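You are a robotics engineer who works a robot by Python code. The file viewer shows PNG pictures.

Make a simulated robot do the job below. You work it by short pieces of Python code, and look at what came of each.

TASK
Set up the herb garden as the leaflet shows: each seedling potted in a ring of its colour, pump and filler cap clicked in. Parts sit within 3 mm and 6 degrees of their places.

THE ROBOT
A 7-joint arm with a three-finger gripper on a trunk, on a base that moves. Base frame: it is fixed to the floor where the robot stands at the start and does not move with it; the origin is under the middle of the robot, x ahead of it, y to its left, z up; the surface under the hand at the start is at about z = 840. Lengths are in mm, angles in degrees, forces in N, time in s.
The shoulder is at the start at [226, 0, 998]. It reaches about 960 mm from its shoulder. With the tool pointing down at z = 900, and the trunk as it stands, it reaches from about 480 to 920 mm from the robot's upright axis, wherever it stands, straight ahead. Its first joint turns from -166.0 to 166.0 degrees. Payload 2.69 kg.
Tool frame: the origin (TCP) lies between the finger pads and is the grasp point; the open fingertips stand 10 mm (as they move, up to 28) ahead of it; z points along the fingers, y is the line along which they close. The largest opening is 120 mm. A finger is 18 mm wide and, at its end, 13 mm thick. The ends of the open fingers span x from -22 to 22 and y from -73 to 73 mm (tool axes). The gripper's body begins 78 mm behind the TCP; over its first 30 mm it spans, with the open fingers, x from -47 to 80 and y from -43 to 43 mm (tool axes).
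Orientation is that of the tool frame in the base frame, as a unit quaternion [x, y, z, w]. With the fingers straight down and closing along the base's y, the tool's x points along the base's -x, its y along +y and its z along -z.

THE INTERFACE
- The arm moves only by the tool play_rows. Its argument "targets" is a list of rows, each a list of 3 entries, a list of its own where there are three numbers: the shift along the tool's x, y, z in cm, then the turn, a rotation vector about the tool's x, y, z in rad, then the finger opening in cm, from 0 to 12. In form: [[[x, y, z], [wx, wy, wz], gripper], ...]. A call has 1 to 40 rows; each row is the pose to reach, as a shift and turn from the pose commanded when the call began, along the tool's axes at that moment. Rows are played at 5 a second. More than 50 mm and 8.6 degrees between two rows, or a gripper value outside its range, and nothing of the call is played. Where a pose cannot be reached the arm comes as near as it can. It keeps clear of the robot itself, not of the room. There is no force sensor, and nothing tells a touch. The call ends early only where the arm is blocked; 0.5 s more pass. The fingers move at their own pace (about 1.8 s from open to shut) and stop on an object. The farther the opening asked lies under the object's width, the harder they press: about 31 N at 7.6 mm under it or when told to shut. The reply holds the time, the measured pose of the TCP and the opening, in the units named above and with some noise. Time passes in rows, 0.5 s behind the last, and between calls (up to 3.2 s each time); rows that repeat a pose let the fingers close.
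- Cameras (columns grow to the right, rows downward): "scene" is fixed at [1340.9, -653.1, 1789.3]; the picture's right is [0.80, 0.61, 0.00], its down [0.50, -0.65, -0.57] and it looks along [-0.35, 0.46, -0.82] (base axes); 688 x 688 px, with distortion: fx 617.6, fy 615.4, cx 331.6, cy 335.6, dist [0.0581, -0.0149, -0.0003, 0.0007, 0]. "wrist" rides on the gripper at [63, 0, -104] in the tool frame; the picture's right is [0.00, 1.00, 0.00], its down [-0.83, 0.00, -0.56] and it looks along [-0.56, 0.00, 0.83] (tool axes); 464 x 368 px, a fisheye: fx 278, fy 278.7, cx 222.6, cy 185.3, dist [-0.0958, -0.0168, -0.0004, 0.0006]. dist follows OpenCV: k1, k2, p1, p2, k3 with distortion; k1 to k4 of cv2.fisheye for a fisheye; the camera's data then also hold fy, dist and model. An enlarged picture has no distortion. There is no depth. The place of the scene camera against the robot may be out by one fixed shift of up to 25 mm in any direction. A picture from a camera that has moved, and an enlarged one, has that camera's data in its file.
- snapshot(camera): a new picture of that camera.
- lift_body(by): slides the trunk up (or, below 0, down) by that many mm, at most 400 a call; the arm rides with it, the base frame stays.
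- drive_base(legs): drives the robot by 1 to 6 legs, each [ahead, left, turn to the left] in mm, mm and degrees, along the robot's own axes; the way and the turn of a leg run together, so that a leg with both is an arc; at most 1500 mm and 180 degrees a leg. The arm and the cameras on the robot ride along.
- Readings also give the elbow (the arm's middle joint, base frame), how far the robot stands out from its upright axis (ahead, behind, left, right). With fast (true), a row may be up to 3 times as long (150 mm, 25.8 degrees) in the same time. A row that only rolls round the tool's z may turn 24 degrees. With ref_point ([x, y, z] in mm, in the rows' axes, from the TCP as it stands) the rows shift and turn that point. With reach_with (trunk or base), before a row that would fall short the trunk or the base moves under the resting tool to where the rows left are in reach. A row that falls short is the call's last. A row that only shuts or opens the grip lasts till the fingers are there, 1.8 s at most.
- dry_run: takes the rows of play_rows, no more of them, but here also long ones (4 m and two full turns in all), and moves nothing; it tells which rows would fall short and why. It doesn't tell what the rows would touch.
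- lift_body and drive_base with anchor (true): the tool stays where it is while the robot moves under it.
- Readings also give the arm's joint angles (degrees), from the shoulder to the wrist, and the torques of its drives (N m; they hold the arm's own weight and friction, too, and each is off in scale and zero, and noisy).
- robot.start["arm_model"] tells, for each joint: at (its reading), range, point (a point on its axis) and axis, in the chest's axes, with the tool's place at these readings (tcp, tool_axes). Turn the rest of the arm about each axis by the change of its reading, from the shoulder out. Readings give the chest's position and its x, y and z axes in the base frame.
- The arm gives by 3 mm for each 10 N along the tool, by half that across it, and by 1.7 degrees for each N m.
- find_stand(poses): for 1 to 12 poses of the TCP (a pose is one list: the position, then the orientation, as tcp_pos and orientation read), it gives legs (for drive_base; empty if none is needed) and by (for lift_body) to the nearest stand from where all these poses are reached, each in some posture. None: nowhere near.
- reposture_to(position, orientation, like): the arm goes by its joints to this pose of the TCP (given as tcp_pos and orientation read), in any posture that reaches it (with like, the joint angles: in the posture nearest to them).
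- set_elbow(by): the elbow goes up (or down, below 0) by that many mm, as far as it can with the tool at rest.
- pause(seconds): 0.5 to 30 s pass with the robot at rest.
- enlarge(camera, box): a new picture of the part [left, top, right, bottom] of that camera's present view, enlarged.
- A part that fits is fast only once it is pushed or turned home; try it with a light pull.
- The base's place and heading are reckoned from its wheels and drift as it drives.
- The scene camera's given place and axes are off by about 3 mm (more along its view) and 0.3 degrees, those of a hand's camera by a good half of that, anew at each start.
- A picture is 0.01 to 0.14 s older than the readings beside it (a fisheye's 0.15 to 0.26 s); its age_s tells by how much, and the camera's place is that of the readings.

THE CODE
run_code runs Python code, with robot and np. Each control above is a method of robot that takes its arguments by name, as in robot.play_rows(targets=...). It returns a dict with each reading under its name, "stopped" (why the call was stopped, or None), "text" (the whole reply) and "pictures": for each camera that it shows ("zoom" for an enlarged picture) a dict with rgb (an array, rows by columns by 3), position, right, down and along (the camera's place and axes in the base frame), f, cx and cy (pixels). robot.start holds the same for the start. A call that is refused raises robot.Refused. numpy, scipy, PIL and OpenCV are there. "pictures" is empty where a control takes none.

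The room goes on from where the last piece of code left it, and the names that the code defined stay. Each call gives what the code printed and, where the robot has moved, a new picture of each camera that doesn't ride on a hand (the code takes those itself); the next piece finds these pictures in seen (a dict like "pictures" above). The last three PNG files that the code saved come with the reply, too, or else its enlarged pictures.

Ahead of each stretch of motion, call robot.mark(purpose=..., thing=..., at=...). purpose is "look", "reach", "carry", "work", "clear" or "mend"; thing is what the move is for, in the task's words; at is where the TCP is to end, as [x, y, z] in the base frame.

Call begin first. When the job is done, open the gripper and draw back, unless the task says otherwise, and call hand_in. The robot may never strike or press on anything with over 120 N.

Request:
begin()

```text
The code runs in /workdir/runs/start0.
time: 0.0
tcp_pos: [555.9, -52.2, 1073.7]
orientation: [0.0, 1.0, 0.0, 0.0]
opening: 120.1
joint angles: [-55.7, 112.6, 52.4, 113.0, 51.9, 111.6, 107.4]
joint torques: [0.25, 13.09, -7.26, -4.78, -0.09, 0.03, 0.0]
elbow: [432.9, 253.6, 1156.4]
trunk travel left (down, up): [-575.0, 38.0]
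robot x, y, heading: [4.4, -2.2, 0.1]
stands out: [603.0, 306.0, 319.0, 306.0]
chest position: [127.1, 0.7, 999.0]
chest axes: [[1.0, 0.0, 0.0], [0.0, 1.0, 0.0], [0.0, 0.0, 1.0]]
at 0 s; pictures: scene
```

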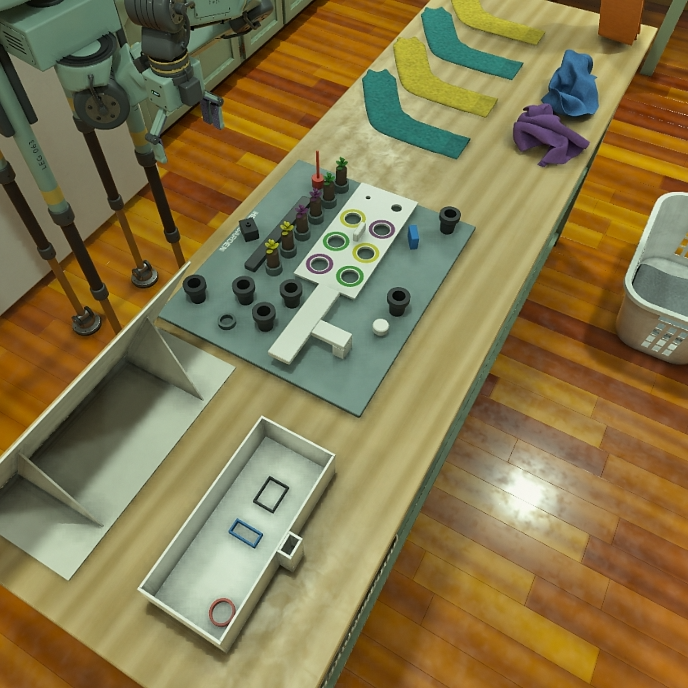

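```python
import json
from PIL import Image
s=robot.start
print({k:(v if k!='pictures' else list(v.keys())) for k,v in s.items()})
p=s['pictures']['scene']; print({k:v for k,v in p.items() if k!='rgb'})
r=robot.snapshot(camera='wrist'); w=r['pictures']['wrist']; print({k:v for k,v in w.items() if k!='rgb'})
Image.fromarray(w['rgb']).resize((928,736),Image.LANCZOS).save('w.png')
r=robot.enlarge(camera='scene',box=[150,130,490,430]); z=r['pictures']['zoom']; print({k:v for k,v in z.items() if k!='rgb'}, z['rgb'].shape)
Image.fromarray(z['rgb']).save('z1.png')
r=robot.enlarge(camera='scene',box=[0,250,350,670]); z=r['pictures']['zoom']
Image.fromarray(z['rgb']).save('z2.png')
```

```text
{'stopped': None, 'text': 'time: 0.0\ntcp_pos: [555.9, -52.2, 1073.7]\norientation: [0.0, 1.0, 0.0, 0.0]\nopening: 120.1\njoint angles: [-55.7, 112.6, 52.4, 113.0, 51.9, 111.6, 107.4]\njoint torques: [0.25, 13.09, -7.26, -4.78, -0.09, 0.03, 0.0]\nelbow: [432.9, 253.6, 1156.4]\ntrunk travel left (down, up): [-575.0, 38.0]\nrobot x, y, heading: [4.4, -2.2, 0.1]\nstands out: [603.0, 306.0, 319.0, 306.0]\nchest position: [127.1, 0.7, 999.0]\nchest axes: [[1.0, 0.0, 0.0], [0.0, 1.0, 0.0], [0.0, 0.0, 1.0]]', 'time': 0.0, 'tcp_pos': [555.9, -52.2, 1073.7], 'orientation': [0.0, 1.0, 0.0, 0.0], 'opening': 120.1, 'joint angles': [-55.7, 112.6, 52.4, 113.0, 51.9, 111.6, 107.4], 'joint torques': [0.25, 13.09, -7.26, -4.78, -0.09, 0.03, 0.0], 'elbow': [432.9, 253.6, 1156.4], 'trunk travel left (down, up)': [-575.0, 38.0], 'robot x, y, heading': [4.4, -2.2, 0.1], 'stands out': [603.0, 306.0, 319.0, 306.0], 'chest position': [127.1, 0.7, 999.0], 'chest axes': [[1.0, 0.0, 0.0], [0.0, 1.0, 0.0], [0.0, 0.0, 1.0]], 'pictures': ['scene', 'wrist'], 'arm_model': {'at': [-55.69, 112.6, 52.42, 113.0, 51.9, 111.56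, 107.4], 'range': [[-164.0, 164.0], [-66.0, 124.0], [-147.0, 147.0], [2.0, 147.0], [-164.0, 164.0], [-115.0, 115.0], [-172.0, 172.0]], 'point': [[100.0, 0.0, 100.0], [100.0, 0.0, 0.0], [156.2, 82.4, 41.5], [305.8, 252.0, 158.2], [361.8, 165.7, 220.9], [429.8, -51.6, 311.0], [429.8, -51.6, 241.0]], 'axis': [[0.0, 0.0, -1.0], [0.826, -0.5636, 0.0], [0.5203, 0.7626, 0.3843], [0.6755, -0.0922, -0.7316], [0.2776, -0.8874, 0.3681], [0.9544, 0.2987, 0.0001], [0.0003, -0.0006, -1.0]], 'slides': [False, False, False, False, False, False, False], 'tcp': [429.9, -51.7, 75.6], 'tool_axes': [[-1.0, 0.0005, -0.0003], [0.0005, 1.0, -0.0006], [0.0003, -0.0006, -1.0]]}}
{'position': array([1340.9, -653.1, 1789.3]), 'right': array([0.795 , 0.6066, 0.    ]), 'down': array([ 0.4966, -0.6508, -0.5743]), 'along': array([-0.3484,  0.4566, -0.8186]), 'f': 617.6, 'cx': 331.6, 'cy': 335.6, 'fy': 615.4, 'dist': array([ 0.0581, -0.0149, -0.0003,  0.0007,  0.    ]), 'model': 'radial', 'age_s': 0.04}
{'position': array([ 493.6,  -52.5, 1177.8]), 'right': array([-5.4e-03,  1.0e+00,  3.0e-04]), 'down': array([0.8316, 0.0043, 0.5555]), 'along': array([ 0.5555,  0.0032, -0.8316]), 'f': 278.0, 'cx': 222.6, 'cy': 185.3, 'fy': 278.7, 'dist': array([-0.0958, -0.0168, -0.0004,  0.0006]), 'model': 'fisheye', 'age_s': 0.187}
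{'position': array([1340.9, -653.1, 1789.3]), 'right': array([0.795 , 0.6066, 0.    ]), 'down': array([ 0.4966, -0.6508, -0.5743]), 'along': array([-0.3484,  0.4566, -0.8186]), 'f': 1255.5, 'cx': 367.4, 'cy': 456.1, 'age_s': 0.04} (688, 688, 3)
at 0 s; pictures: w.png, z1.png, z2.png
```

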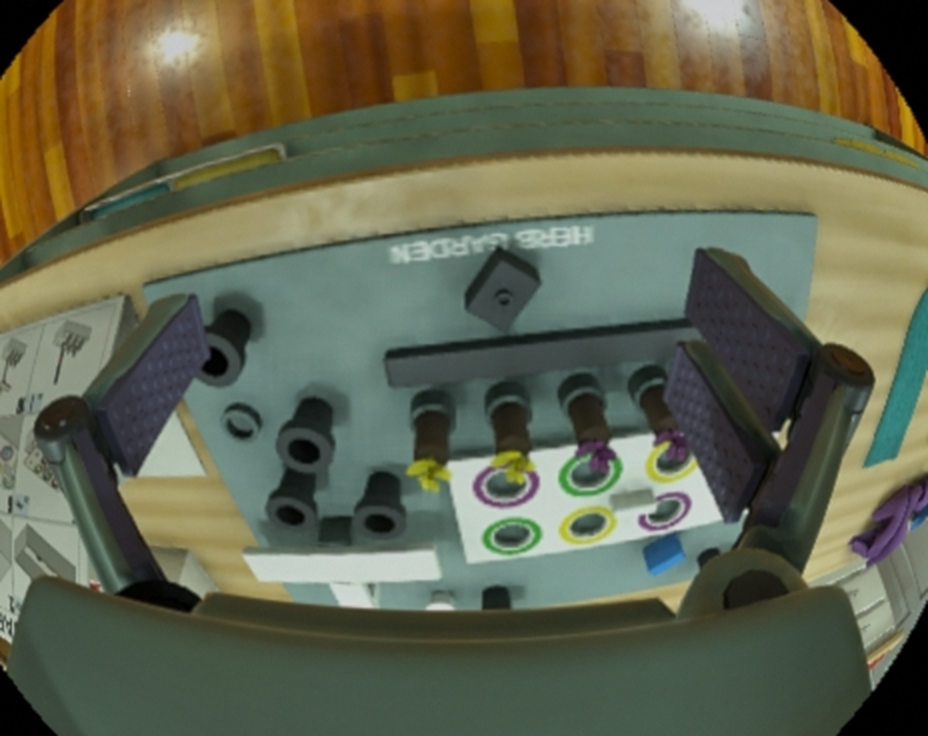

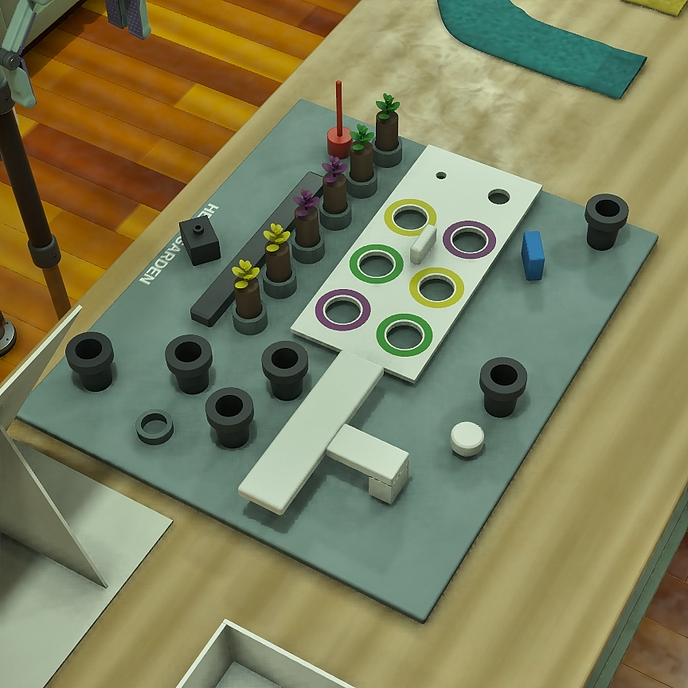

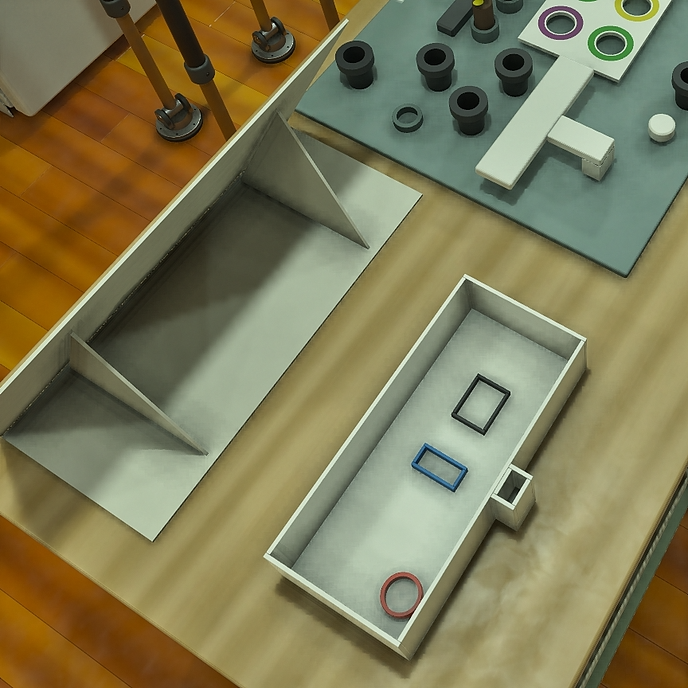

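```python
import cv2
from scipy.spatial.transform import Rotation as Rot
def zoom(cam,box,name=None):
    z=robot.enlarge(camera=cam,box=[int(b) for b in box])['pictures']['zoom']
    if name: Image.fromarray(z['rgb']).save(name)
    return z
def ray(c,u,v):
    x=(u-c['cx'])/c['f']; y=(v-c['cy'])/c.get('fy',c['f'])
    if 'dist' in c and c.get('model')=='fisheye':
        K=np.array([[c['f'],0,c['cx']],[0,c['fy'],c['cy']],[0,0,1.]])
        thd=np.hypot(x,y); k=c['dist']; th=thd
        for _ in range(30):
            g=th*(1+k[0]*th**2+k[1]*th**4+k[2]*th**6+k[3]*th**8)-thd
            dg=1+3*k[0]*th**2+5*k[1]*th**4+7*k[2]*th**6+9*k[3]*th**8
            th-=g/dg
        d=np.array([x/max(thd,1e-9)*np.sin(th),y/max(thd,1e-9)*np.sin(th),np.cos(th)])
    elif 'dist' in c:
        K=np.array([[c['f'],0,c['cx']],[0,c['fy'],c['cy']],[0,0,1.]])
        q=cv2.undistortPoints(np.array([[[u,v]]],float),K,np.array(c['dist']))[0,0]
        d=np.array([q[0],q[1],1])
    else: d=np.array([x,y,1.])
    w=d[0]*np.array(c['right'])+d[1]*np.array(c['down'])+d[2]*np.array(c['along'])
    return np.array(c['position'],float),w/np.linalg.norm(w)
def onz(c,u,v,z):
    o,d=ray(c,u,v); return o+d*(z-o[2])/d[2]
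def proj(c,P):
    P=np.atleast_2d(np.array(P,float))-np.array(c['position'])
    X=P@np.array(c['right']);Y=P@np.array(c['down']);Z=P@np.array(c['along'])
    if c.get('model')=='fisheye' and 'dist' in c:
        r=np.hypot(X,Y); th=np.arctan2(r,Z); k=c['dist']
        thd=th*(1+k[0]*th**2+k[1]*th**4+k[2]*th**6+k[3]*th**8)
        x=X/np.maximum(r,1e-9)*thd;y=Y/np.maximum(r,1e-9)*thd
    elif 'dist' in c:
        x=X/Z;y=Y/Z;k=c['dist'];r2=x*x+y*y;s=1+k[0]*r2+k[1]*r2**2+k[4]*r2**3
        x,y=x*s+2*k[2]*x*y+k[3]*(r2+2*x*x),y*s+k[2]*(r2+2*y*y)+2*k[3]*x*y
    else: x=X/Z;y=Y/Z
    return np.stack([c['cx']+c['f']*x,c['cy']+c.get('fy',c['f'])*y],1)
def tri(obs):
    A=np.zeros((3,3));b=np.zeros(3);R=[]
    for c,u,v in obs:
        o,d=ray(c,u,v);M=np.eye(3)-np.outer(d,d);A+=M;b+=M@o;R.append((o,M))
    P=np.linalg.solve(A,b); return P,[round(float(np.linalg.norm(M@(P-o))),2) for o,M in R]
np.set_printoptions(precision=1,suppress=True,linewidth=160)
W0=w; S0=p
za=zoom('wrist',[0,135,100,320],'a.png'); print({k:v for k,v in za.items() if k!='rgb'},za['rgb'].shape)
zb=zoom('scene',[225,140,345,260],'b.png')
zc=zoom('scene',[255,260,415,380],'c.png')
z1=zoom('scene',[150,130,490,430]); z2=zoom('scene',[0,250,350,670])
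for n,(u,v) in dict(m1=(303,99),m2=(658,236),m3=(424,619),m4=(17,416)).items(): print(n,onz(z1,u,v,845))
for n,(u,v) in dict(s1=(421,195),s2=(153,541),s3=(3,438),t=(406,660)).items(): print(n,onz(z2,u,v,840))
```

```text
{'position': array([ 493.6,  -52.5, 1177.8]), 'right': array([-0.,  1.,  0.]), 'down': array([0.8, 0. , 0.6]), 'along': array([ 0.6,  0. , -0.8]), 'f': 372.7, 'cx': 621.6, 'cy': 103.1, 'age_s': 0.187} (464, 464, 3)
m1 [576.5 226.8 845. ]
m2 [1010.2  282.2  845. ]
m3 [1078.6 -230.7  845. ]
m4 [ 649.3 -289.6  845. ]
s1 [ 841.2 -286.4  840. ]
s2 [ 897.7 -700.6  840. ]
s3 [ 710.7 -726.1  840. ]
t [1142.5 -634.1  840. ]
at 0 s; pictures: a.png, b.png, c.png
```

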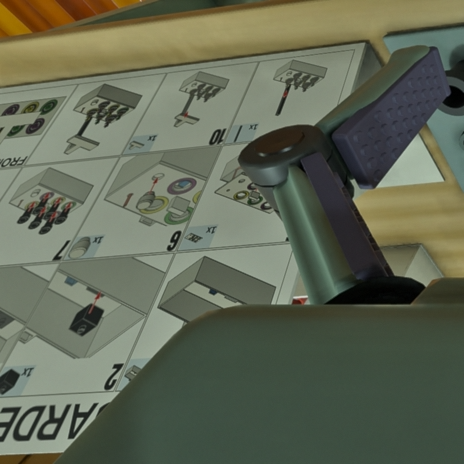

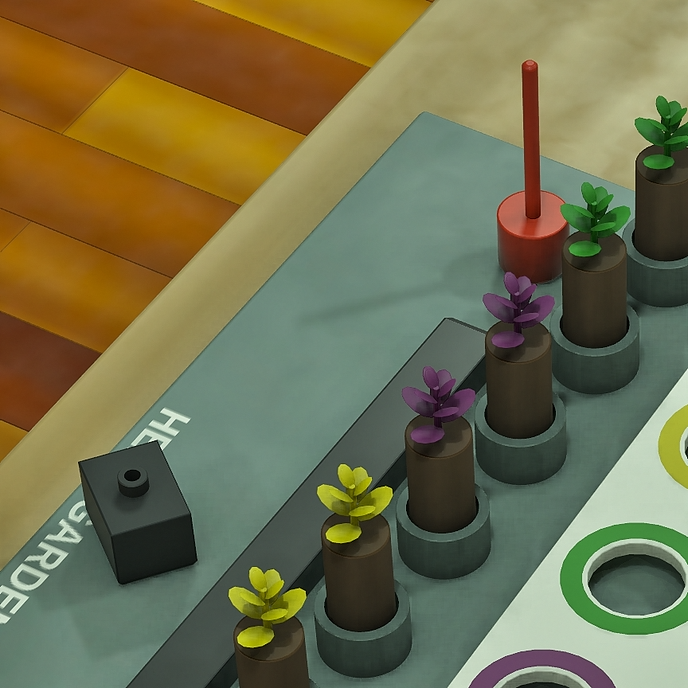

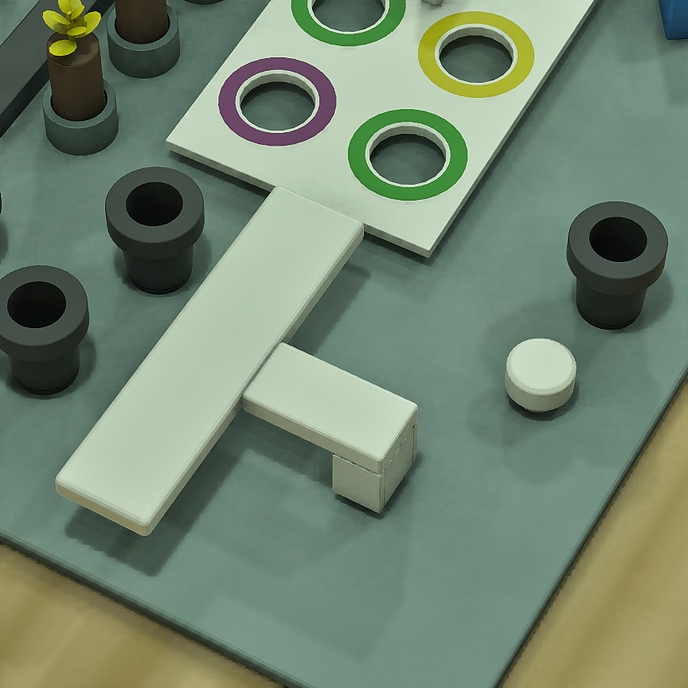

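```python
za=zoom('wrist',[0,150,70,230],'a.png')
zb=zoom('wrist',[0,215,70,295],'b.png')
zc=zoom('scene',[100,240,260,400],'c.png')
```

```text
at 0 s; pictures: a.png, b.png, c.png
```

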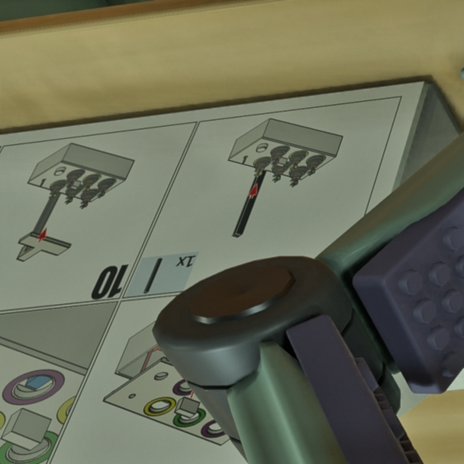

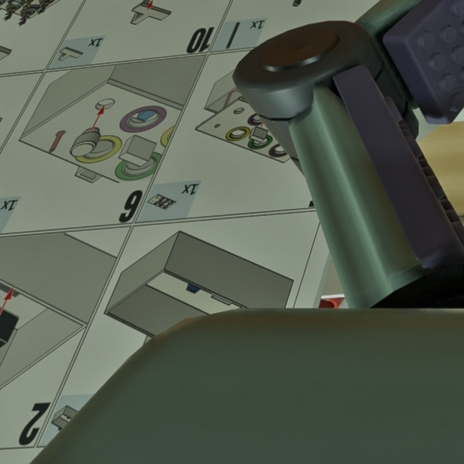

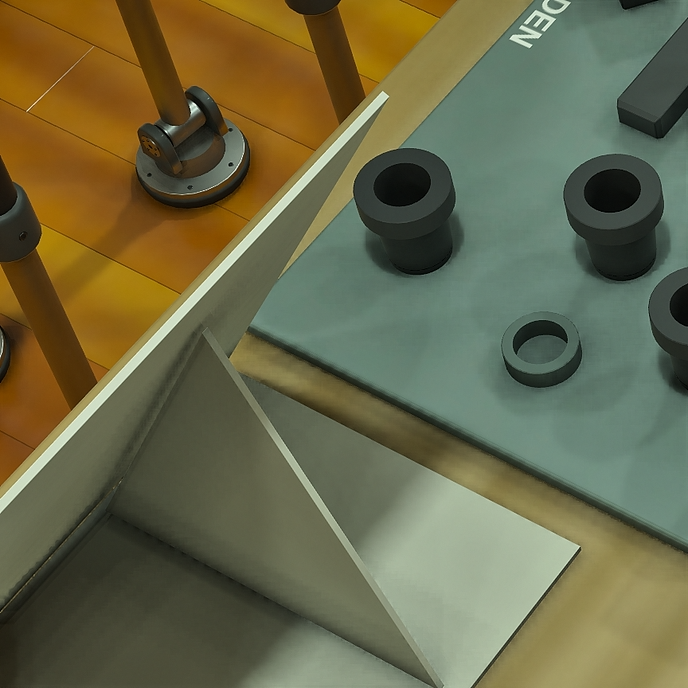

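```python
ex=np.array([np.cos(np.radians(7.7)),np.sin(np.radians(7.7)),0]); ey=np.array([-ex[1],ex[0],0])
s1=onz(zc,580,548,841); print(s1)
def onplane(c,u,v,P,n):
    o,d=ray(c,u,v); return o+d*((P-o)@n)/(d@n)
print('top',onplane(zc,386,93,s1,ey))
print('bottom',onz(za,425,82,840), onz(za,0,135,840))
print('mat corner w', onz(W0,145/2,286/2,845), onz(W0,815/2,214/2,845))
print('table edge', onz(W0,620/2,152/2,840), onz(W0,200/2,215/2,840), onz(W0,900/2,180/2,840))
print('table edge scene', onz(S0,300,133,840), onz(S0,200,238,840), onz(S0,0,583,840), onz(S0,130,676,840))
zt=zoom('scene',[115,405,365,655],'a.png')
zt2=zoom('scene',[215,465,330,580],'b.png')
zt3=zoom('scene',[130,540,245,655],'c.png')
```

```text
[ 842.5 -285.5  841. ]
top [ 802.2 -290.9 1104. ]
bottom [ 649.  -303.2  840. ] [ 677.9 -518.1  840. ]
mat corner w [ 640.7 -277.6  845. ] [569.3 233.8 845. ]
table edge [551.6  59.2 840. ] [ 591.7 -220.5  840. ] [508.1 363.3 840. ]
table edge scene [511.1 308.  840. ] [564.  -91.5 840. ] [ 822. -761.  840.] [1060.6 -729.3  840. ]
at 0 s; pictures: a.png, b.png, c.png
```

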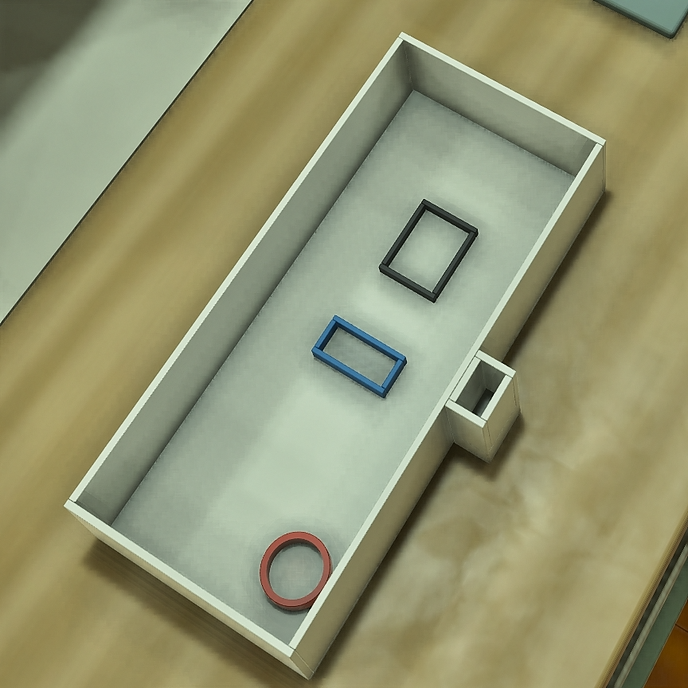

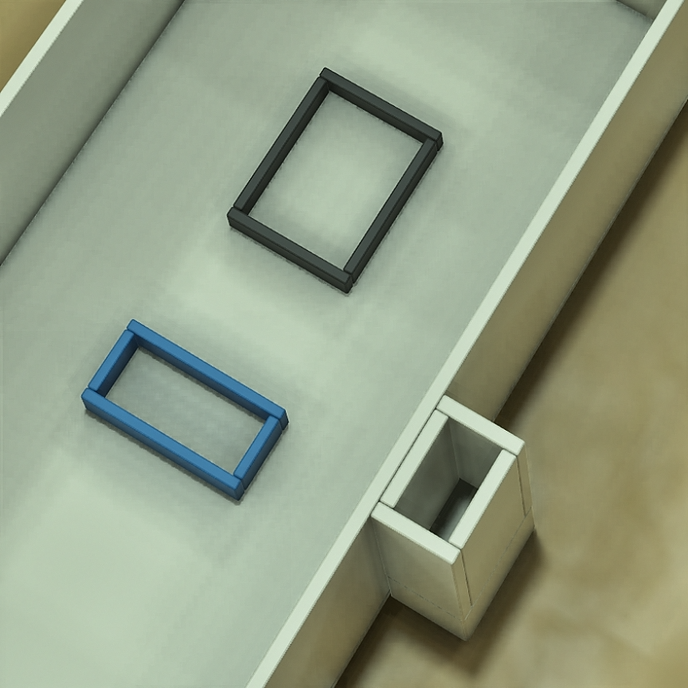

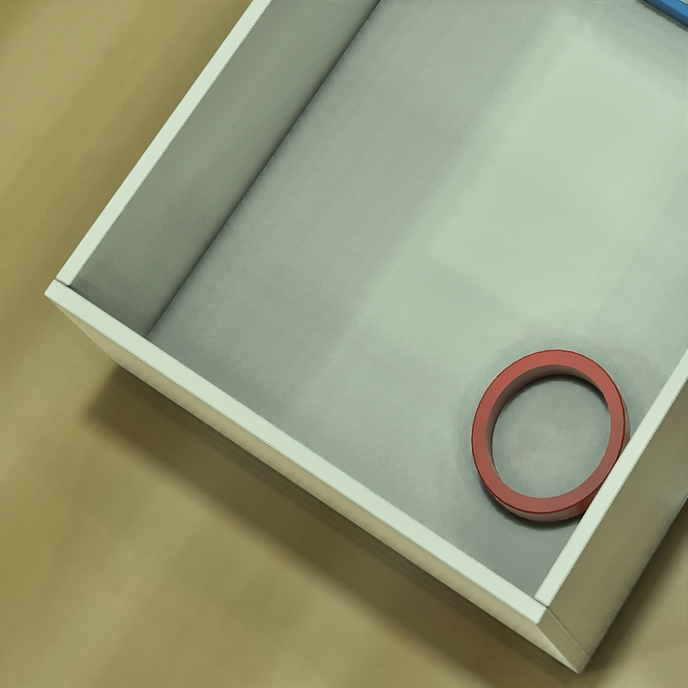

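```python
from scipy.spatial.transform import Slerp
from scipy.interpolate import PchipInterpolator
RD=Rot.from_quat([0,1,0,0])
def ori(yaw,tilt=0,roll=0):
    # yaw: heading of the tool's -x (where the camera looks); tilt: fingers lean toward that heading
    return Rot.from_euler('z',yaw,degrees=True)*Rot.from_euler('y',-tilt,degrees=True)*Rot.from_euler('x',roll,degrees=True)*RD
class St: pass
C=St(); C.p=np.array(s['tcp_pos'],float); C.R=Rot.from_quat(s['orientation']); C.g=120.; C.last=s
def wcam(p,R):
    M=R.as_matrix(); a=np.radians(33.75)
    c=dict(W0); c.pop('rgb',None)
    c['position']=np.array(p)+M@np.array([63,0,-104.]); c['right']=M@np.array([0,1,0.]); c['down']=M@np.array([-np.cos(a),0,-np.sin(a)]); c['along']=M@np.array([-np.sin(a),0,np.cos(a)])
    return c
AM=s['arm_model']
def fk(q,chest,axes=np.eye(3)):
    T=np.eye(4); pts=[]
    for i in range(7):
        pt=np.array(AM['point'][i]); ax=np.array(AM['axis'][i]); ax=ax/np.linalg.norm(ax)
        pts.append((T@np.r_[pt,1])[:3])
        Rm=Rot.from_rotvec(ax*np.radians(q[i]-AM['at'][i])).as_matrix()
        A=np.eye(4);A[:3,:3]=Rm;A[:3,3]=pt-Rm@pt; T=T@A
    pts.append((T@np.r_[AM['tcp'],1])[:3])
    B=np.array(axes).T
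    return np.array(pts)@B.T+np.array(chest), B@T[:3,:3]@np.array(AM['tool_axes']).T
def path(wps,v=45,w=7.5,blend=40,p0=None,R0=None,g0=None,ease=True):
    """wps: list of (p,R,g[,speed]); rounded corners; returns list of (p,R,g)"""
    P=[np.array(C.p if p0 is None else p0,float)];Rs=[C.R if R0 is None else R0];G=[C.g if g0 is None else g0];V=[]
    for wp in wps:
        P.append(np.array(wp[0],float));Rs.append(wp[1] if wp[1] is not None else Rs[-1]);G.append(wp[2] if len(wp)>2 and wp[2] is not None else G[-1]);V.append(wp[3] if len(wp)>3 else v)
    n=len(P)-1; sl=Slerp(np.arange(n+1),Rot.concatenate(Rs)); P=np.array(P)
    u=np.linspace(0,n,400*n+1); X=np.stack([np.interp(u,np.arange(n+1),P[:,k]) for k in range(3)],1)
    L=np.linalg.norm(np.diff(P,axis=0),axis=1)
    for i in range(1,n):
        if L[i-1]<1e-6 or L[i]<1e-6: continue
        b=min(blend,.45*L[i-1],.45*L[i]); a0=i-b/L[i-1]; a1=i+b/L[i]
        A=P[i]+(P[i-1]-P[i])*b/L[i-1]; B=P[i]+(P[i+1]-P[i])*b/L[i]
        m=(u>=a0)&(u<=a1); t=np.where(u[m]<i,.5*(u[m]-a0)/(i-a0),.5+.5*(u[m]-i)/(a1-i))[:,None]
        X[m]=(1-t)**2*A+2*t*(1-t)*P[i]+t*t*B
    RR=sl(u); dp=np.linalg.norm(np.diff(X,axis=0),axis=1); dr=np.degrees((RR[:-1].inv()*RR[1:]).magnitude())
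    vv=np.array(V)[np.minimum(u[:-1].astype(int),n-1)]
    dt=np.maximum(np.maximum(dp/vv,dr/w),1e-7); T=np.r_[0,np.cumsum(dt)]; tot=T[-1]
    if ease and tot>2:
        N=int(np.ceil(tot+1)); st=np.ones(N); st[0]=st[-1]=.5
    else:
        N=max(1,int(np.ceil(tot))); st=np.ones(N)
    ts=np.cumsum(st)/st.sum()*tot; us=np.clip(np.interp(ts,T,u),0,n); us[-1]=n
    return [(np.array([np.interp(x,u,X[:,k]) for k in range(3)]),sl(x),float(np.interp(x,np.arange(n+1),G))) for x in us]
def torows(poses):
    Ri=C.R.inv()
    return [[[round(float(a),4) for a in Ri.apply(p-C.p)/10],[round(float(a),5) for a in (Ri*R).as_rotvec()],round(min(12,max(0,g/10)),3)] for p,R,g in poses]
def show(r):
    Rm=Rot.from_quat(r['orientation'])
    print('t',r['time'],'tcp',r['tcp_pos'],'err',np.array(r['tcp_pos'])-C.p,'rot err',np.degrees((Rm*C.R.inv()).as_rotvec()),'open',r['opening'],'stopped',r['stopped'])
    print('  q',r['joint angles'],'tau',r['joint torques'],'elbow',r['elbow'],'chest',r['chest position'])
def play(poses,quiet=False,**kw):
    for i in range(0,len(poses),40):
        ch=poses[i:i+40]
        r=robot.play_rows(targets=torows(ch),**kw); C.last=r
        C.p,C.R,C.g=ch[-1][0].copy(),ch[-1][1],ch[-1][2]
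        if not quiet or r['stopped']: show(r)
        if r['stopped'] or 'short' in r['text']:
            print(r['text']); C.p=np.array(r['tcp_pos']); C.R=Rot.from_quat(r['orientation']); raise RuntimeError('stopped')
    return r
def dry(poses):
    if len(poses)>40: poses=poses[::-1][::int(np.ceil(len(poses)/40))][::-1]
    r=robot.dry_run(targets=torows(poses)); print(r['text']); return r
LF=np.array([[649,-303,840],[705,-718,840],[852,-698,1104],[796,-283,1104.]])
for p_,yaw,tilt in [([540,-330,1130],-28,32),([520,-350,1130],-25,35),([520,-380,1150],-22,32)]:
    c=wcam(p_,ori(yaw,tilt)); print(c['position'],proj(c,LF).ravel())
pl=path([([520,-350,1130],ori(-25,35),120)]); print(len(pl)); r=dry(pl); print({k:v for k,v in r.items() if k!='text'})
print(fk(s['joint angles'],s['chest position']))
print('basket',onz(S0,622,270,400),onz(S0,625,335,0),onz(S0,688,688,0),onz(S0,688,400,0),onz(S0,0,688,0),onz(S0,0,600,0))
print('far edge',onz(S0,320,688,840),onz(S0,560,200,840),onz(S0,655,30,840))
print('cabinets',onz(S0,0,320,0),onz(S0,170,140,0),onz(S0,310,10,0))
```

```text
[ 444.2 -279.  1184.8] [276.   17.3 100.9 123.1 137.6 259.3 349.1 228.2]
[ 419.2 -303.  1179.1] [290.5  16.7 103.6 111.2 139.4 248.5 352.9 222.7]
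[ 419.4 -339.3 1204.8] [301.9  18.7 107.2 106.8 138.8 248.4 361.6 216.2]
8
every row is in reach
{'stopped': None, 'every row is in reach': '', 'pictures': {}}
(array([[ 227.1,    0.7, 1099. ],
       [ 227.1,    0.7,  999. ],
       [ 283.3,   83.1, 1040.5],
       [ 432.8,  252.7, 1157.2],
       [ 488.8,  166.5, 1219.9],
       [ 556.8,  -50.8, 1310.1],
       [ 556.8,  -50.8, 1240.1],
       [ 556.9,  -50.8, 1074.7]]), array([[-1.,  0.,  0.],
       [ 0.,  1., -0.],
       [-0., -0., -1.]]))
basket [1282.7  824.6  400. ] [1393.3  969.     0. ] [1926.4   29.9    0. ] [1652.8  841.8    0. ] [  575.2 -1003.9     0. ] [ 400.  -882.3    0. ]
far edge [1271.5 -587.8  840. ] [1113.9  469.9  840. ] [1019.2 1244.4  840. ]
cabinets [-398.1 -315.8    0. ] [-654.   761.5    0. ] [-846.3 2016.5    0. ]
at 0 s; pictures: scene
```

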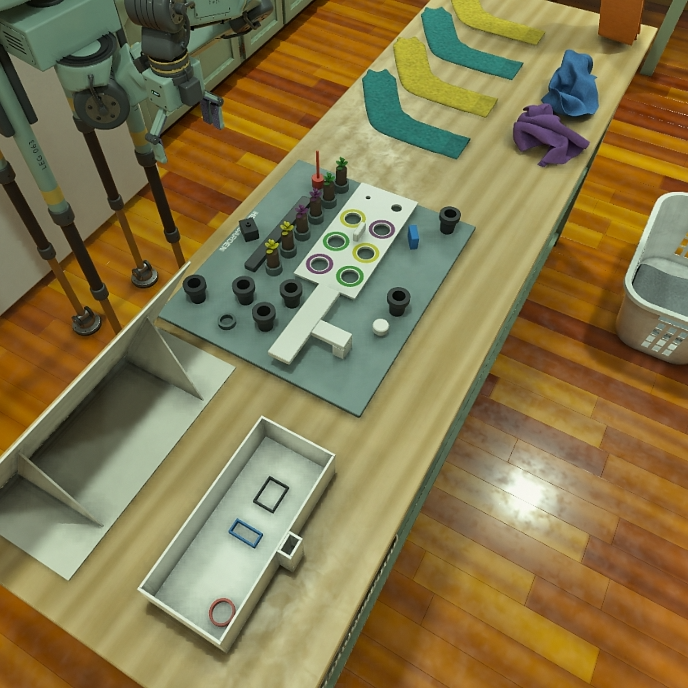

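```python
best=[]
for y in (-330,-380,-430):
  for x in (480,520):
    for z in (1130,1170):
      for yaw in range(-34,-4,3):
        for tilt in range(24,44,3):
            q=proj(wcam([x,y,z],ori(yaw,tilt)),LF)
            m=min(q[:2,1].min()-4, 332-q[3,0], q[2,0]-103, 295-q[:,1].max(), (q[1,0]-103) if q[1,1]>140 else 99)
            best.append((round(m,1),x,y,z,yaw,tilt))
best.sort(reverse=True); print(best[:5]); print([b for b in best if b[2]==-380][:3],[b for b in best if b[2]==-330][:3])
b=[b for b in best if b[2]==-380][0]
tgt=list(b[1:4]); pl=path([(tgt,ori(b[4],b[5]),120)]); dry(pl)
robot.mark(purpose='look',thing='leaflet',at=tgt)
r=play(pl)
W1=robot.snapshot(camera='wrist')['pictures']['wrist']
Image.fromarray(W1['rgb'][::-1,::-1]).resize((928,736),Image.LANCZOS).save('w.png')
```

```text
[(np.float64(14.9), 480, -330, 1170, -19, 36), (np.float64(14.7), 480, -330, 1170, -19, 33), (np.float64(14.4), 480, -330, 1170, -19, 30), (np.float64(14.0), 480, -330, 1170, -19, 27), (np.float64(13.4), 480, -330, 1130, -19, 42)]
[(np.float64(5.2), 480, -380, 1170, -13, 39), (np.float64(5.1), 480, -380, 1170, -13, 36), (np.float64(4.8), 480, -380, 1170, -13, 33)] [(np.float64(14.9), 480, -330, 1170, -19, 36), (np.float64(14.7), 480, -330, 1170, -19, 33), (np.float64(14.4), 480, -330, 1170, -19, 30)]
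would fall short: row 8, 9 (row 8: joint 2, 6 at its end (1 is at the shoulder); short by 23.0 mm and 3.0 degrees; another posture of the arm reaches the last pose; with reach_with the robot looks for a place from which the rows are in reach)
t 2.1 tcp [491.2, -338.6, 1157.5] err [ 11.2  41.4 -12.5] rot err [0.1 5.1 1.4] open 120.1 stopped None
  q [-3.5, 123.8, 54.3, 106.1, 81.3, 115.1, 83.7] tau [0.11, 12.01, -7.2, -4.97, 0.89, -0.01, 0.01] elbow [515.5, -11.2, 1213.9] chest [127.1, 1.0, 999.3]
time: 2.1
tcp_pos: [491.2, -338.6, 1157.5]
orientation: [0.094, 0.951, -0.038, 0.29]
opening: 120.1
joint angles: [-3.5, 123.8, 54.3, 106.1, 81.3, 115.1, 83.7]
joint torques: [0.11, 12.01, -7.2, -4.97, 0.89, -0.01, 0.01]
elbow: [515.5, -11.2, 1213.9]
out of reach, approached as far as the arm can: row 8 (row 8: joint 2, 6 at its end (1 is at the shoulder); short by 23.0 mm and 3.0 degrees)
joints allow a turn about the tool's z of: [80.0, -250.0]
trunk travel left (down, up): [-575.0, 38.0]
robot x, y, heading: [4.4, -2.1, 0.1]
stands out: [594.0, 306.0, 306.0, 415.0]
chest position: [127.1, 1.0, 999.3]
chest axes: [[1.0, 0.0001, -0.0001], [-0.0001, 1.0, -0.0003], [0.0001, 0.0003, 1.0]]
Traceback (most recent call last):
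  File "code6", line 15, in <module>
    r=play(pl)
  File "code5", line 63, in play
    print(r['text']); C.p=np.array(r['tcp_pos']); C.R=Rot.from_quat(r['orientation']); raise RuntimeError('stopped')
                                                                                       ^^^^^^^^^^^^^^^^^^^^^^^^^^^^^
RuntimeError: stopped
at 2 s; pictures: scene
```

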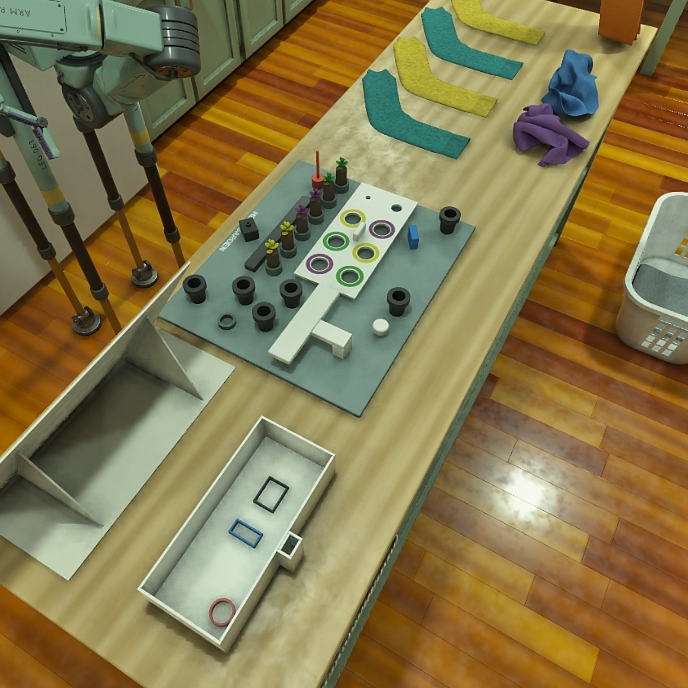

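```python
W1=robot.snapshot(camera='wrist')['pictures']['wrist']
Image.fromarray(W1['rgb'][::-1,::-1]).resize((928,736),Image.LANCZOS).save('w.png')
print(proj(W1,LF))
```

```text
[[268.8  33.9]
 [ 77.1  96.2]
 [ 94.1 232.1]
 [299.1 223. ]]
at 2 s; pictures: w.png
```

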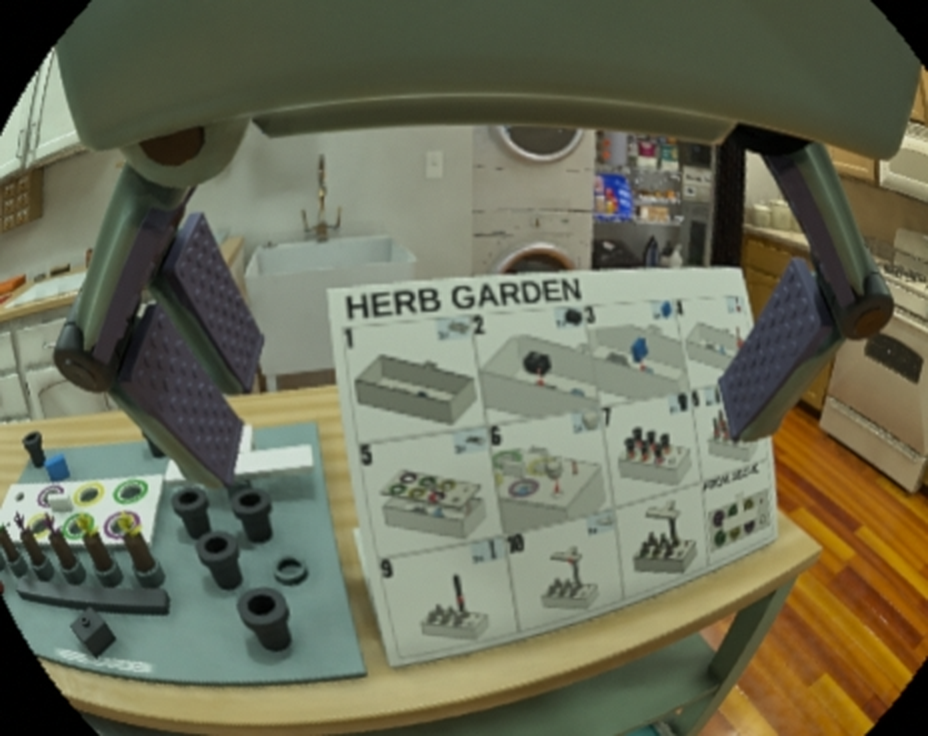

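```python
def warp(cams,O,U,V,W,H,sc):
    uu,vv=np.meshgrid(np.arange(int(W*sc))/sc,np.arange(int(H*sc))/sc)
    P=O+uu.reshape(-1,1)*U+vv.reshape(-1,1)*V
    out=np.zeros(uu.shape+(3,),np.uint8); bestm=np.full(uu.shape,-1e9)
    for c in cams:
        q=proj(c,P).reshape(uu.shape+(2,)).astype(np.float32); h,w_=c['rgb'].shape[:2]
        m=np.minimum(np.minimum(q[...,0],w_-1-q[...,0]),np.minimum(q[...,1],h-1-q[...,1]))
        im=cv2.remap(c['rgb'],q[...,0],q[...,1],cv2.INTER_CUBIC)
        k=(m>bestm)&(m>=0); out[k]=im[k]; bestm[k]=m[k]
    return out
ZL=[zoom('wrist',[u,v,u+70,v+70]) for u in range(60,290,50) for v in range(25,220,50)]
U=LF[2]-LF[3];U/=np.linalg.norm(U);V=LF[0]-LF[3];V-=U*(V@U);V/=np.linalg.norm(V)
im=warp(ZL,LF[3]-U*10-V*10,U,V,450,325,4.5)
Image.fromarray(im[:,:1050][:800]).save('a.png'); Image.fromarray(im[:,950:][:1100]).save('b.png'); Image.fromarray(im[550:,:1100]).save('c.png')
Image.fromarray(im).save('leaflet.jpg'); LEAF=im
```

```text
at 2 s; pictures: a.png, b.png, c.png
```

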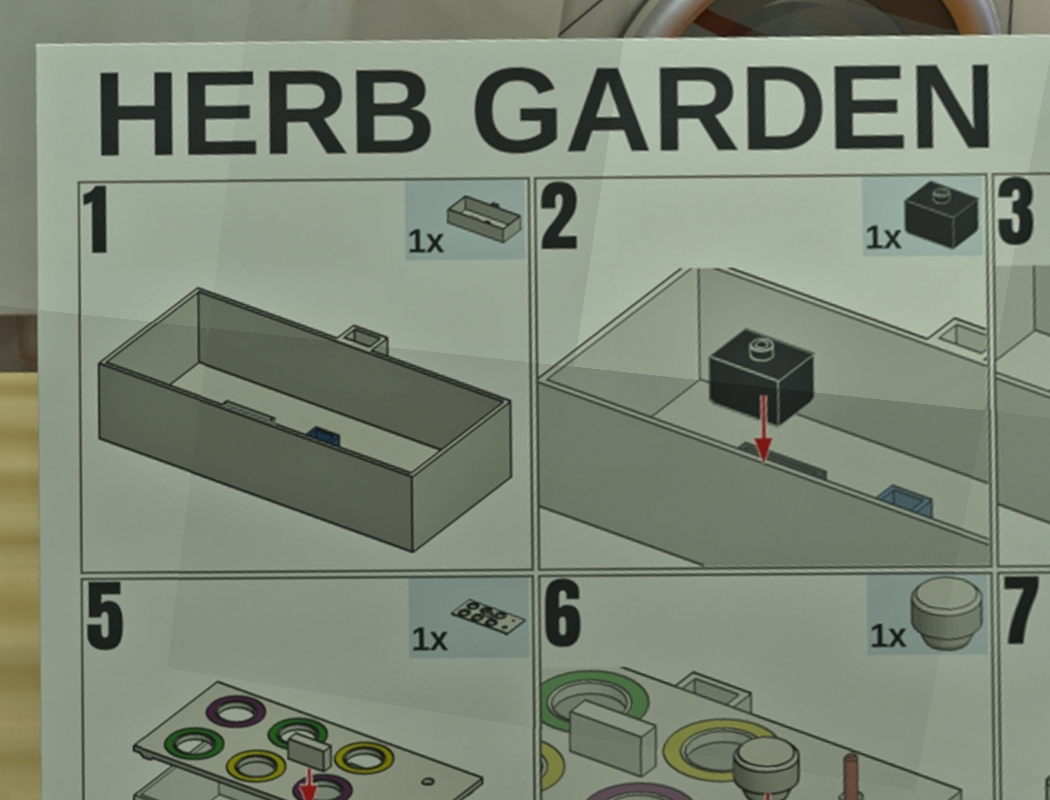

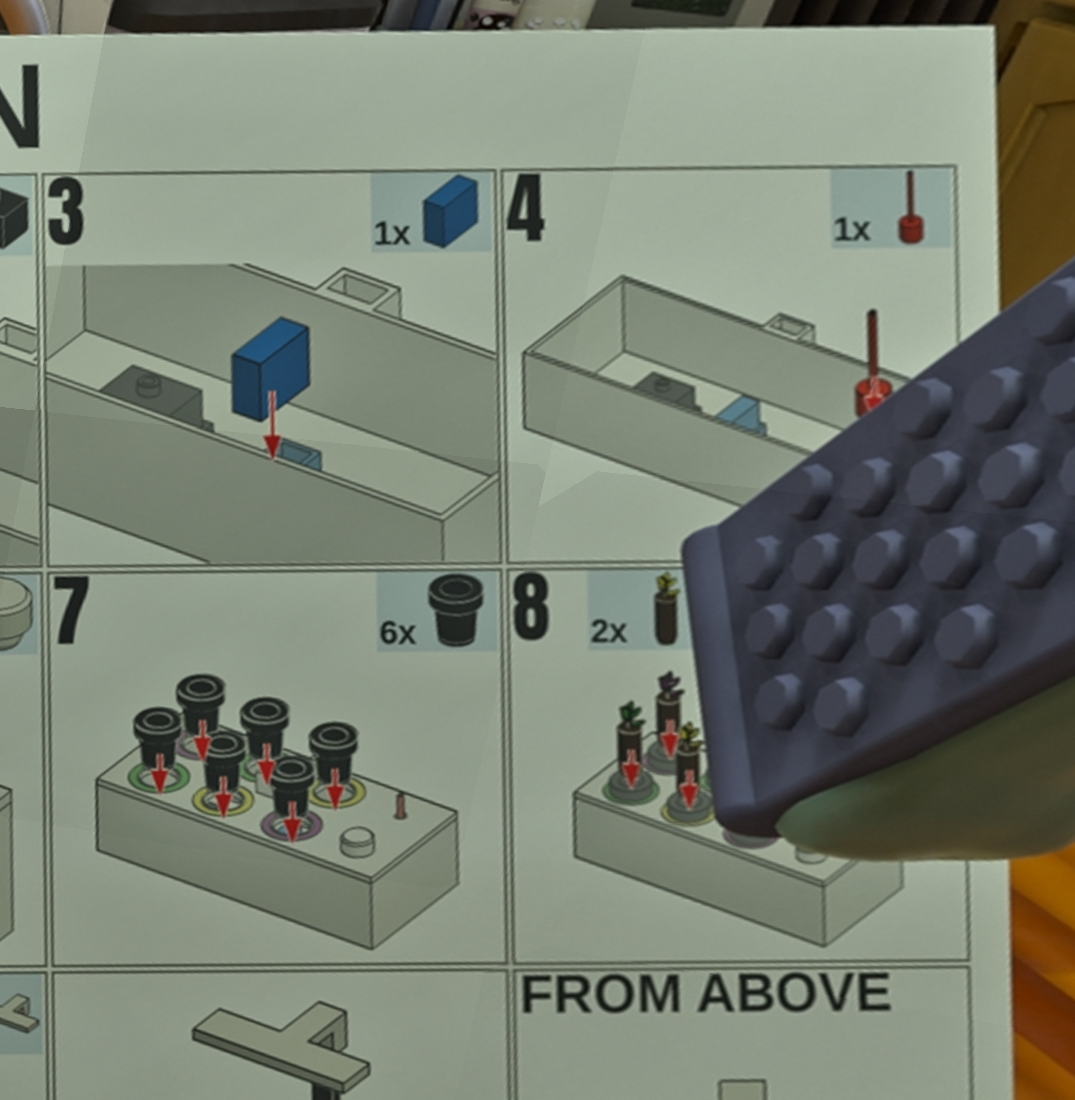

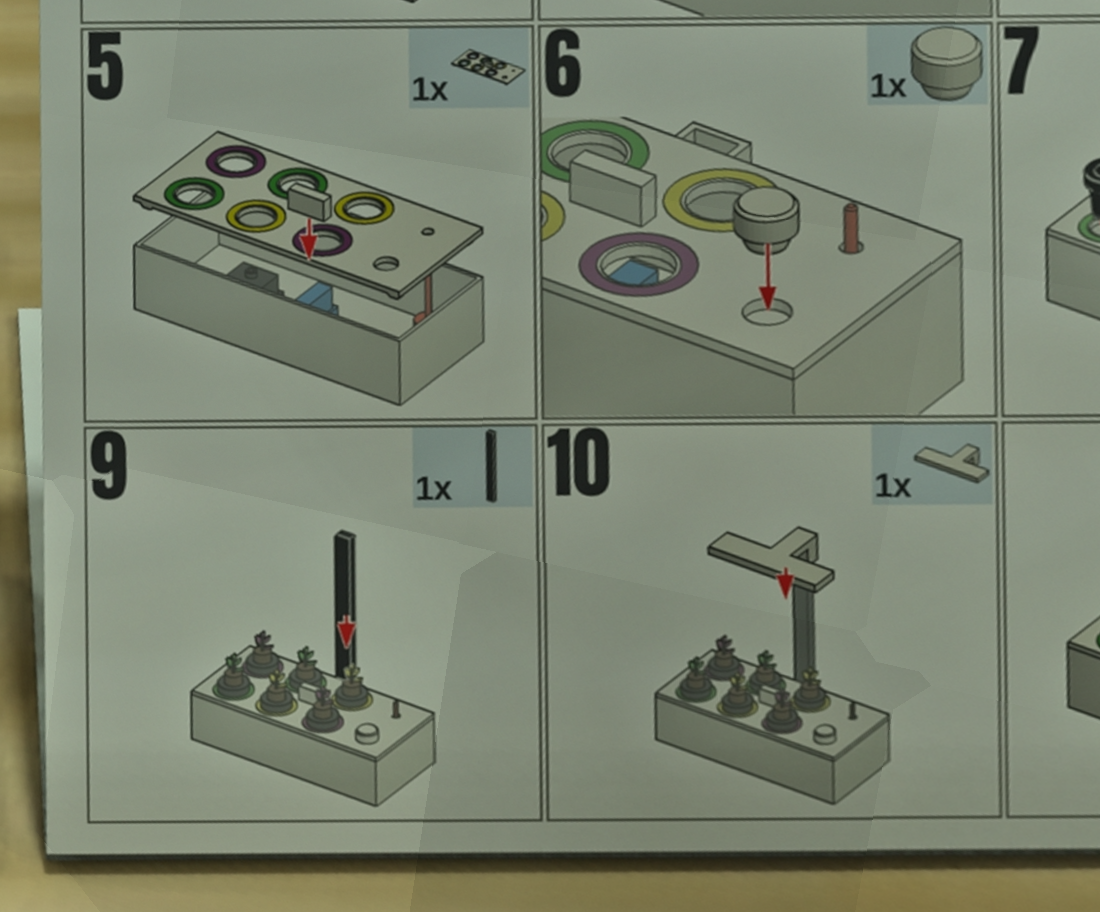

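```python
Image.fromarray(LEAF[950:,950:]).save('a.png')
z=zoom('wrist',[0,40,130,260]); Image.fromarray(z['rgb'][::-1,::-1]).resize((900,900),Image.LANCZOS).save('b.png')
z=zoom('wrist',[230,0,464,200]); Image.fromarray(z['rgb'][::-1,::-1]).resize((900,900),Image.LANCZOS).save('c.png'); ZW1=z
```

```text
at 2 s; pictures: a.png, b.png, c.png
```

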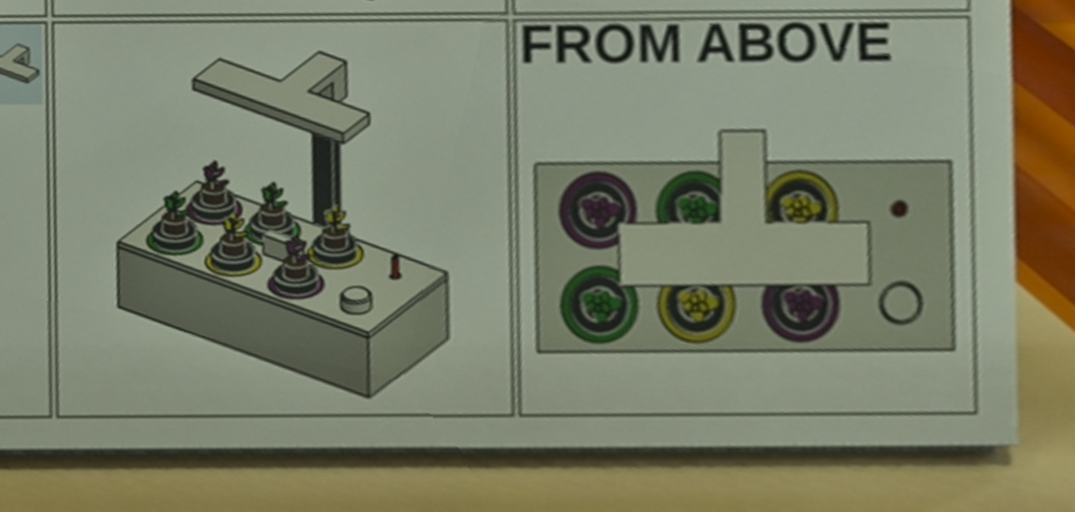

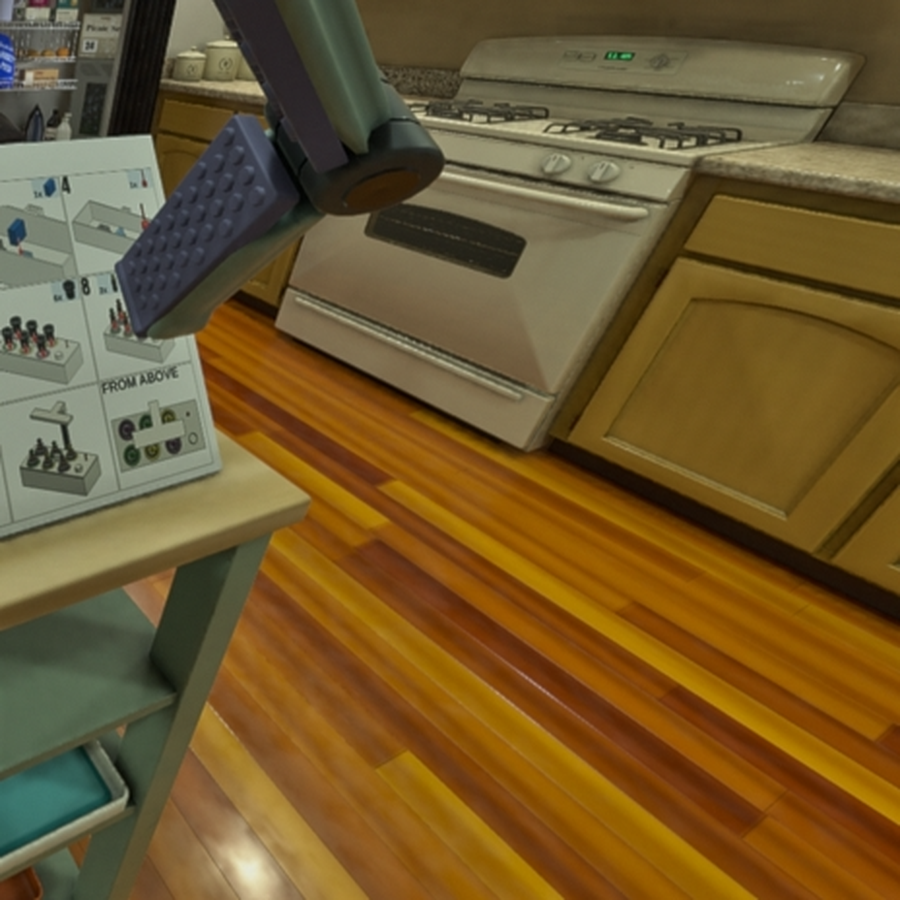

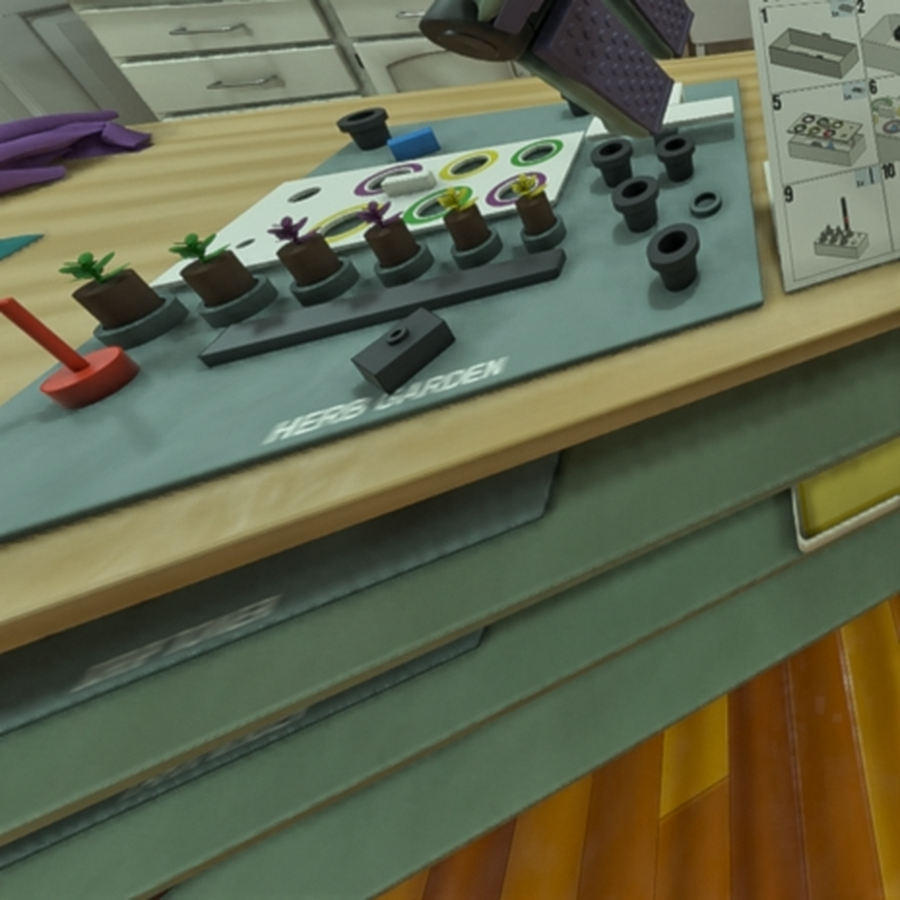

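```python
def uv(P): P=np.array(P); return np.stack([P@ex,P@ey,P[...,2]],-1)
def xy(u,v,z): return u*ex+v*ey+np.array([0,0,z])
def fl(u,v): return (464-(u+.5)/2-.5,368-(v+.5)/2-.5)
z=zoom('wrist',[0,40,130,260])
def fb(u,v): return (464-(u+.5)*464/900-.5,464-(v+.5)*464/900-.5)
for n,q in dict(stoveL=(278,328),stoveR=(528,450),cab=(895,618),cabL=(232,298)).items(): print(n,uv(onz(z,*fb(*q),0)))
print('table corner',uv(onz(z,*fb(310,498),840)))
print('scene floor',[uv(onz(S0,u,v,0)) for u,v in [(345,688),(688,688),(688,500),(480,400),(0,688),(100,688)]])
print('far edge',[uv(onz(S0,u,v,840)) for u,v in [(312,688),(480,370),(560,205)]], 'end',uv(onz(S0,0,583,840)),uv(onz(S0,130,676,840)))
# rough triangulation, wrist views only
prs=dict(matFR=((145/2,286/2),fl(366,675)),pump=((504/2,297/2),fl(88,619)),potA=((217/2,362/2),fl(264,603)),potB=((304/2,447/2),fl(217,546)),ring=((241/2,423/2),fl(290,568)))
sc=dict(matFR=(z1,17,416),pump=(z1,200,224),potA=(z1,89,349),potB=(z1,188,352),ring=(z1,154,425))
for k,(a,b) in prs.items():
    P,e=tri([(W0,*a),(W1,*b)]); o,d=ray(*sc[k]); Q=o+d*((P-o)@d); print(k,P,e,'scene ray miss',P-Q, 'same z',P-onz(*sc[k],P[2]))
z=zoom('wrist',[130,180,400,320]); Image.fromarray(z['rgb'][::-1,::-1]).resize((900,900),Image.LANCZOS).save('a.png'); ZF=z
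z=zoom('scene',[300,330,688,688],'b.png')
```

```text
stoveL [ 1771.4 -2832.2     0. ]
stoveR [  987.5 -2840.6     0. ]
cab [  404.4 -2896.9     0. ]
cabL [ 2043.4 -2900.9     0. ]
table corner [ 557.  -857.3  840. ]
scene floor [array([1182.4, -656.4,    0. ]), array([1913. , -228.5,    0. ]), array([1819.2,  267. ,    0. ]), array([1172.2,  279.8,    0. ]), array([  435.5, -1071.9,     0. ]), array([ 650.9, -954.1,    0. ])]
far edge [array([1172.1, -758.1,  840. ]), array([1181.6, -181.9,  840. ]), array([1171.8,  301.2,  840. ])] end [ 712.7 -864.3  840. ] [ 953.3 -864.8  840. ]
matFR [ 644.3 -283.4  836.1] [0.33, 0.33] scene ray miss [ 1.5  2.8 -0. ] same z [1.5 2.8 0. ]
pump [648.5 -15.9 868. ] [3.0, 3.0] scene ray miss [ 8.9  0.4 -6.6] same z [13.9 -4.2  0. ]
potA [ 684.8 -207.   884.3] [1.21, 1.21] scene ray miss [ 7.9  4.  -3.8] same z [10.7  2.1  0. ]
potB [ 755.5 -153.2  887. ] [0.79, 0.79] scene ray miss [ 3.5  3.8 -0.1] same z [3.6 3.8 0. ]
ring [ 766.2 -217.5  849.7] [1.22, 1.22] scene ray miss [ 4.1  4.2 -0.6] same z [4.4 3.9 0. ]
at 2 s; pictures: a.png, b.png
```

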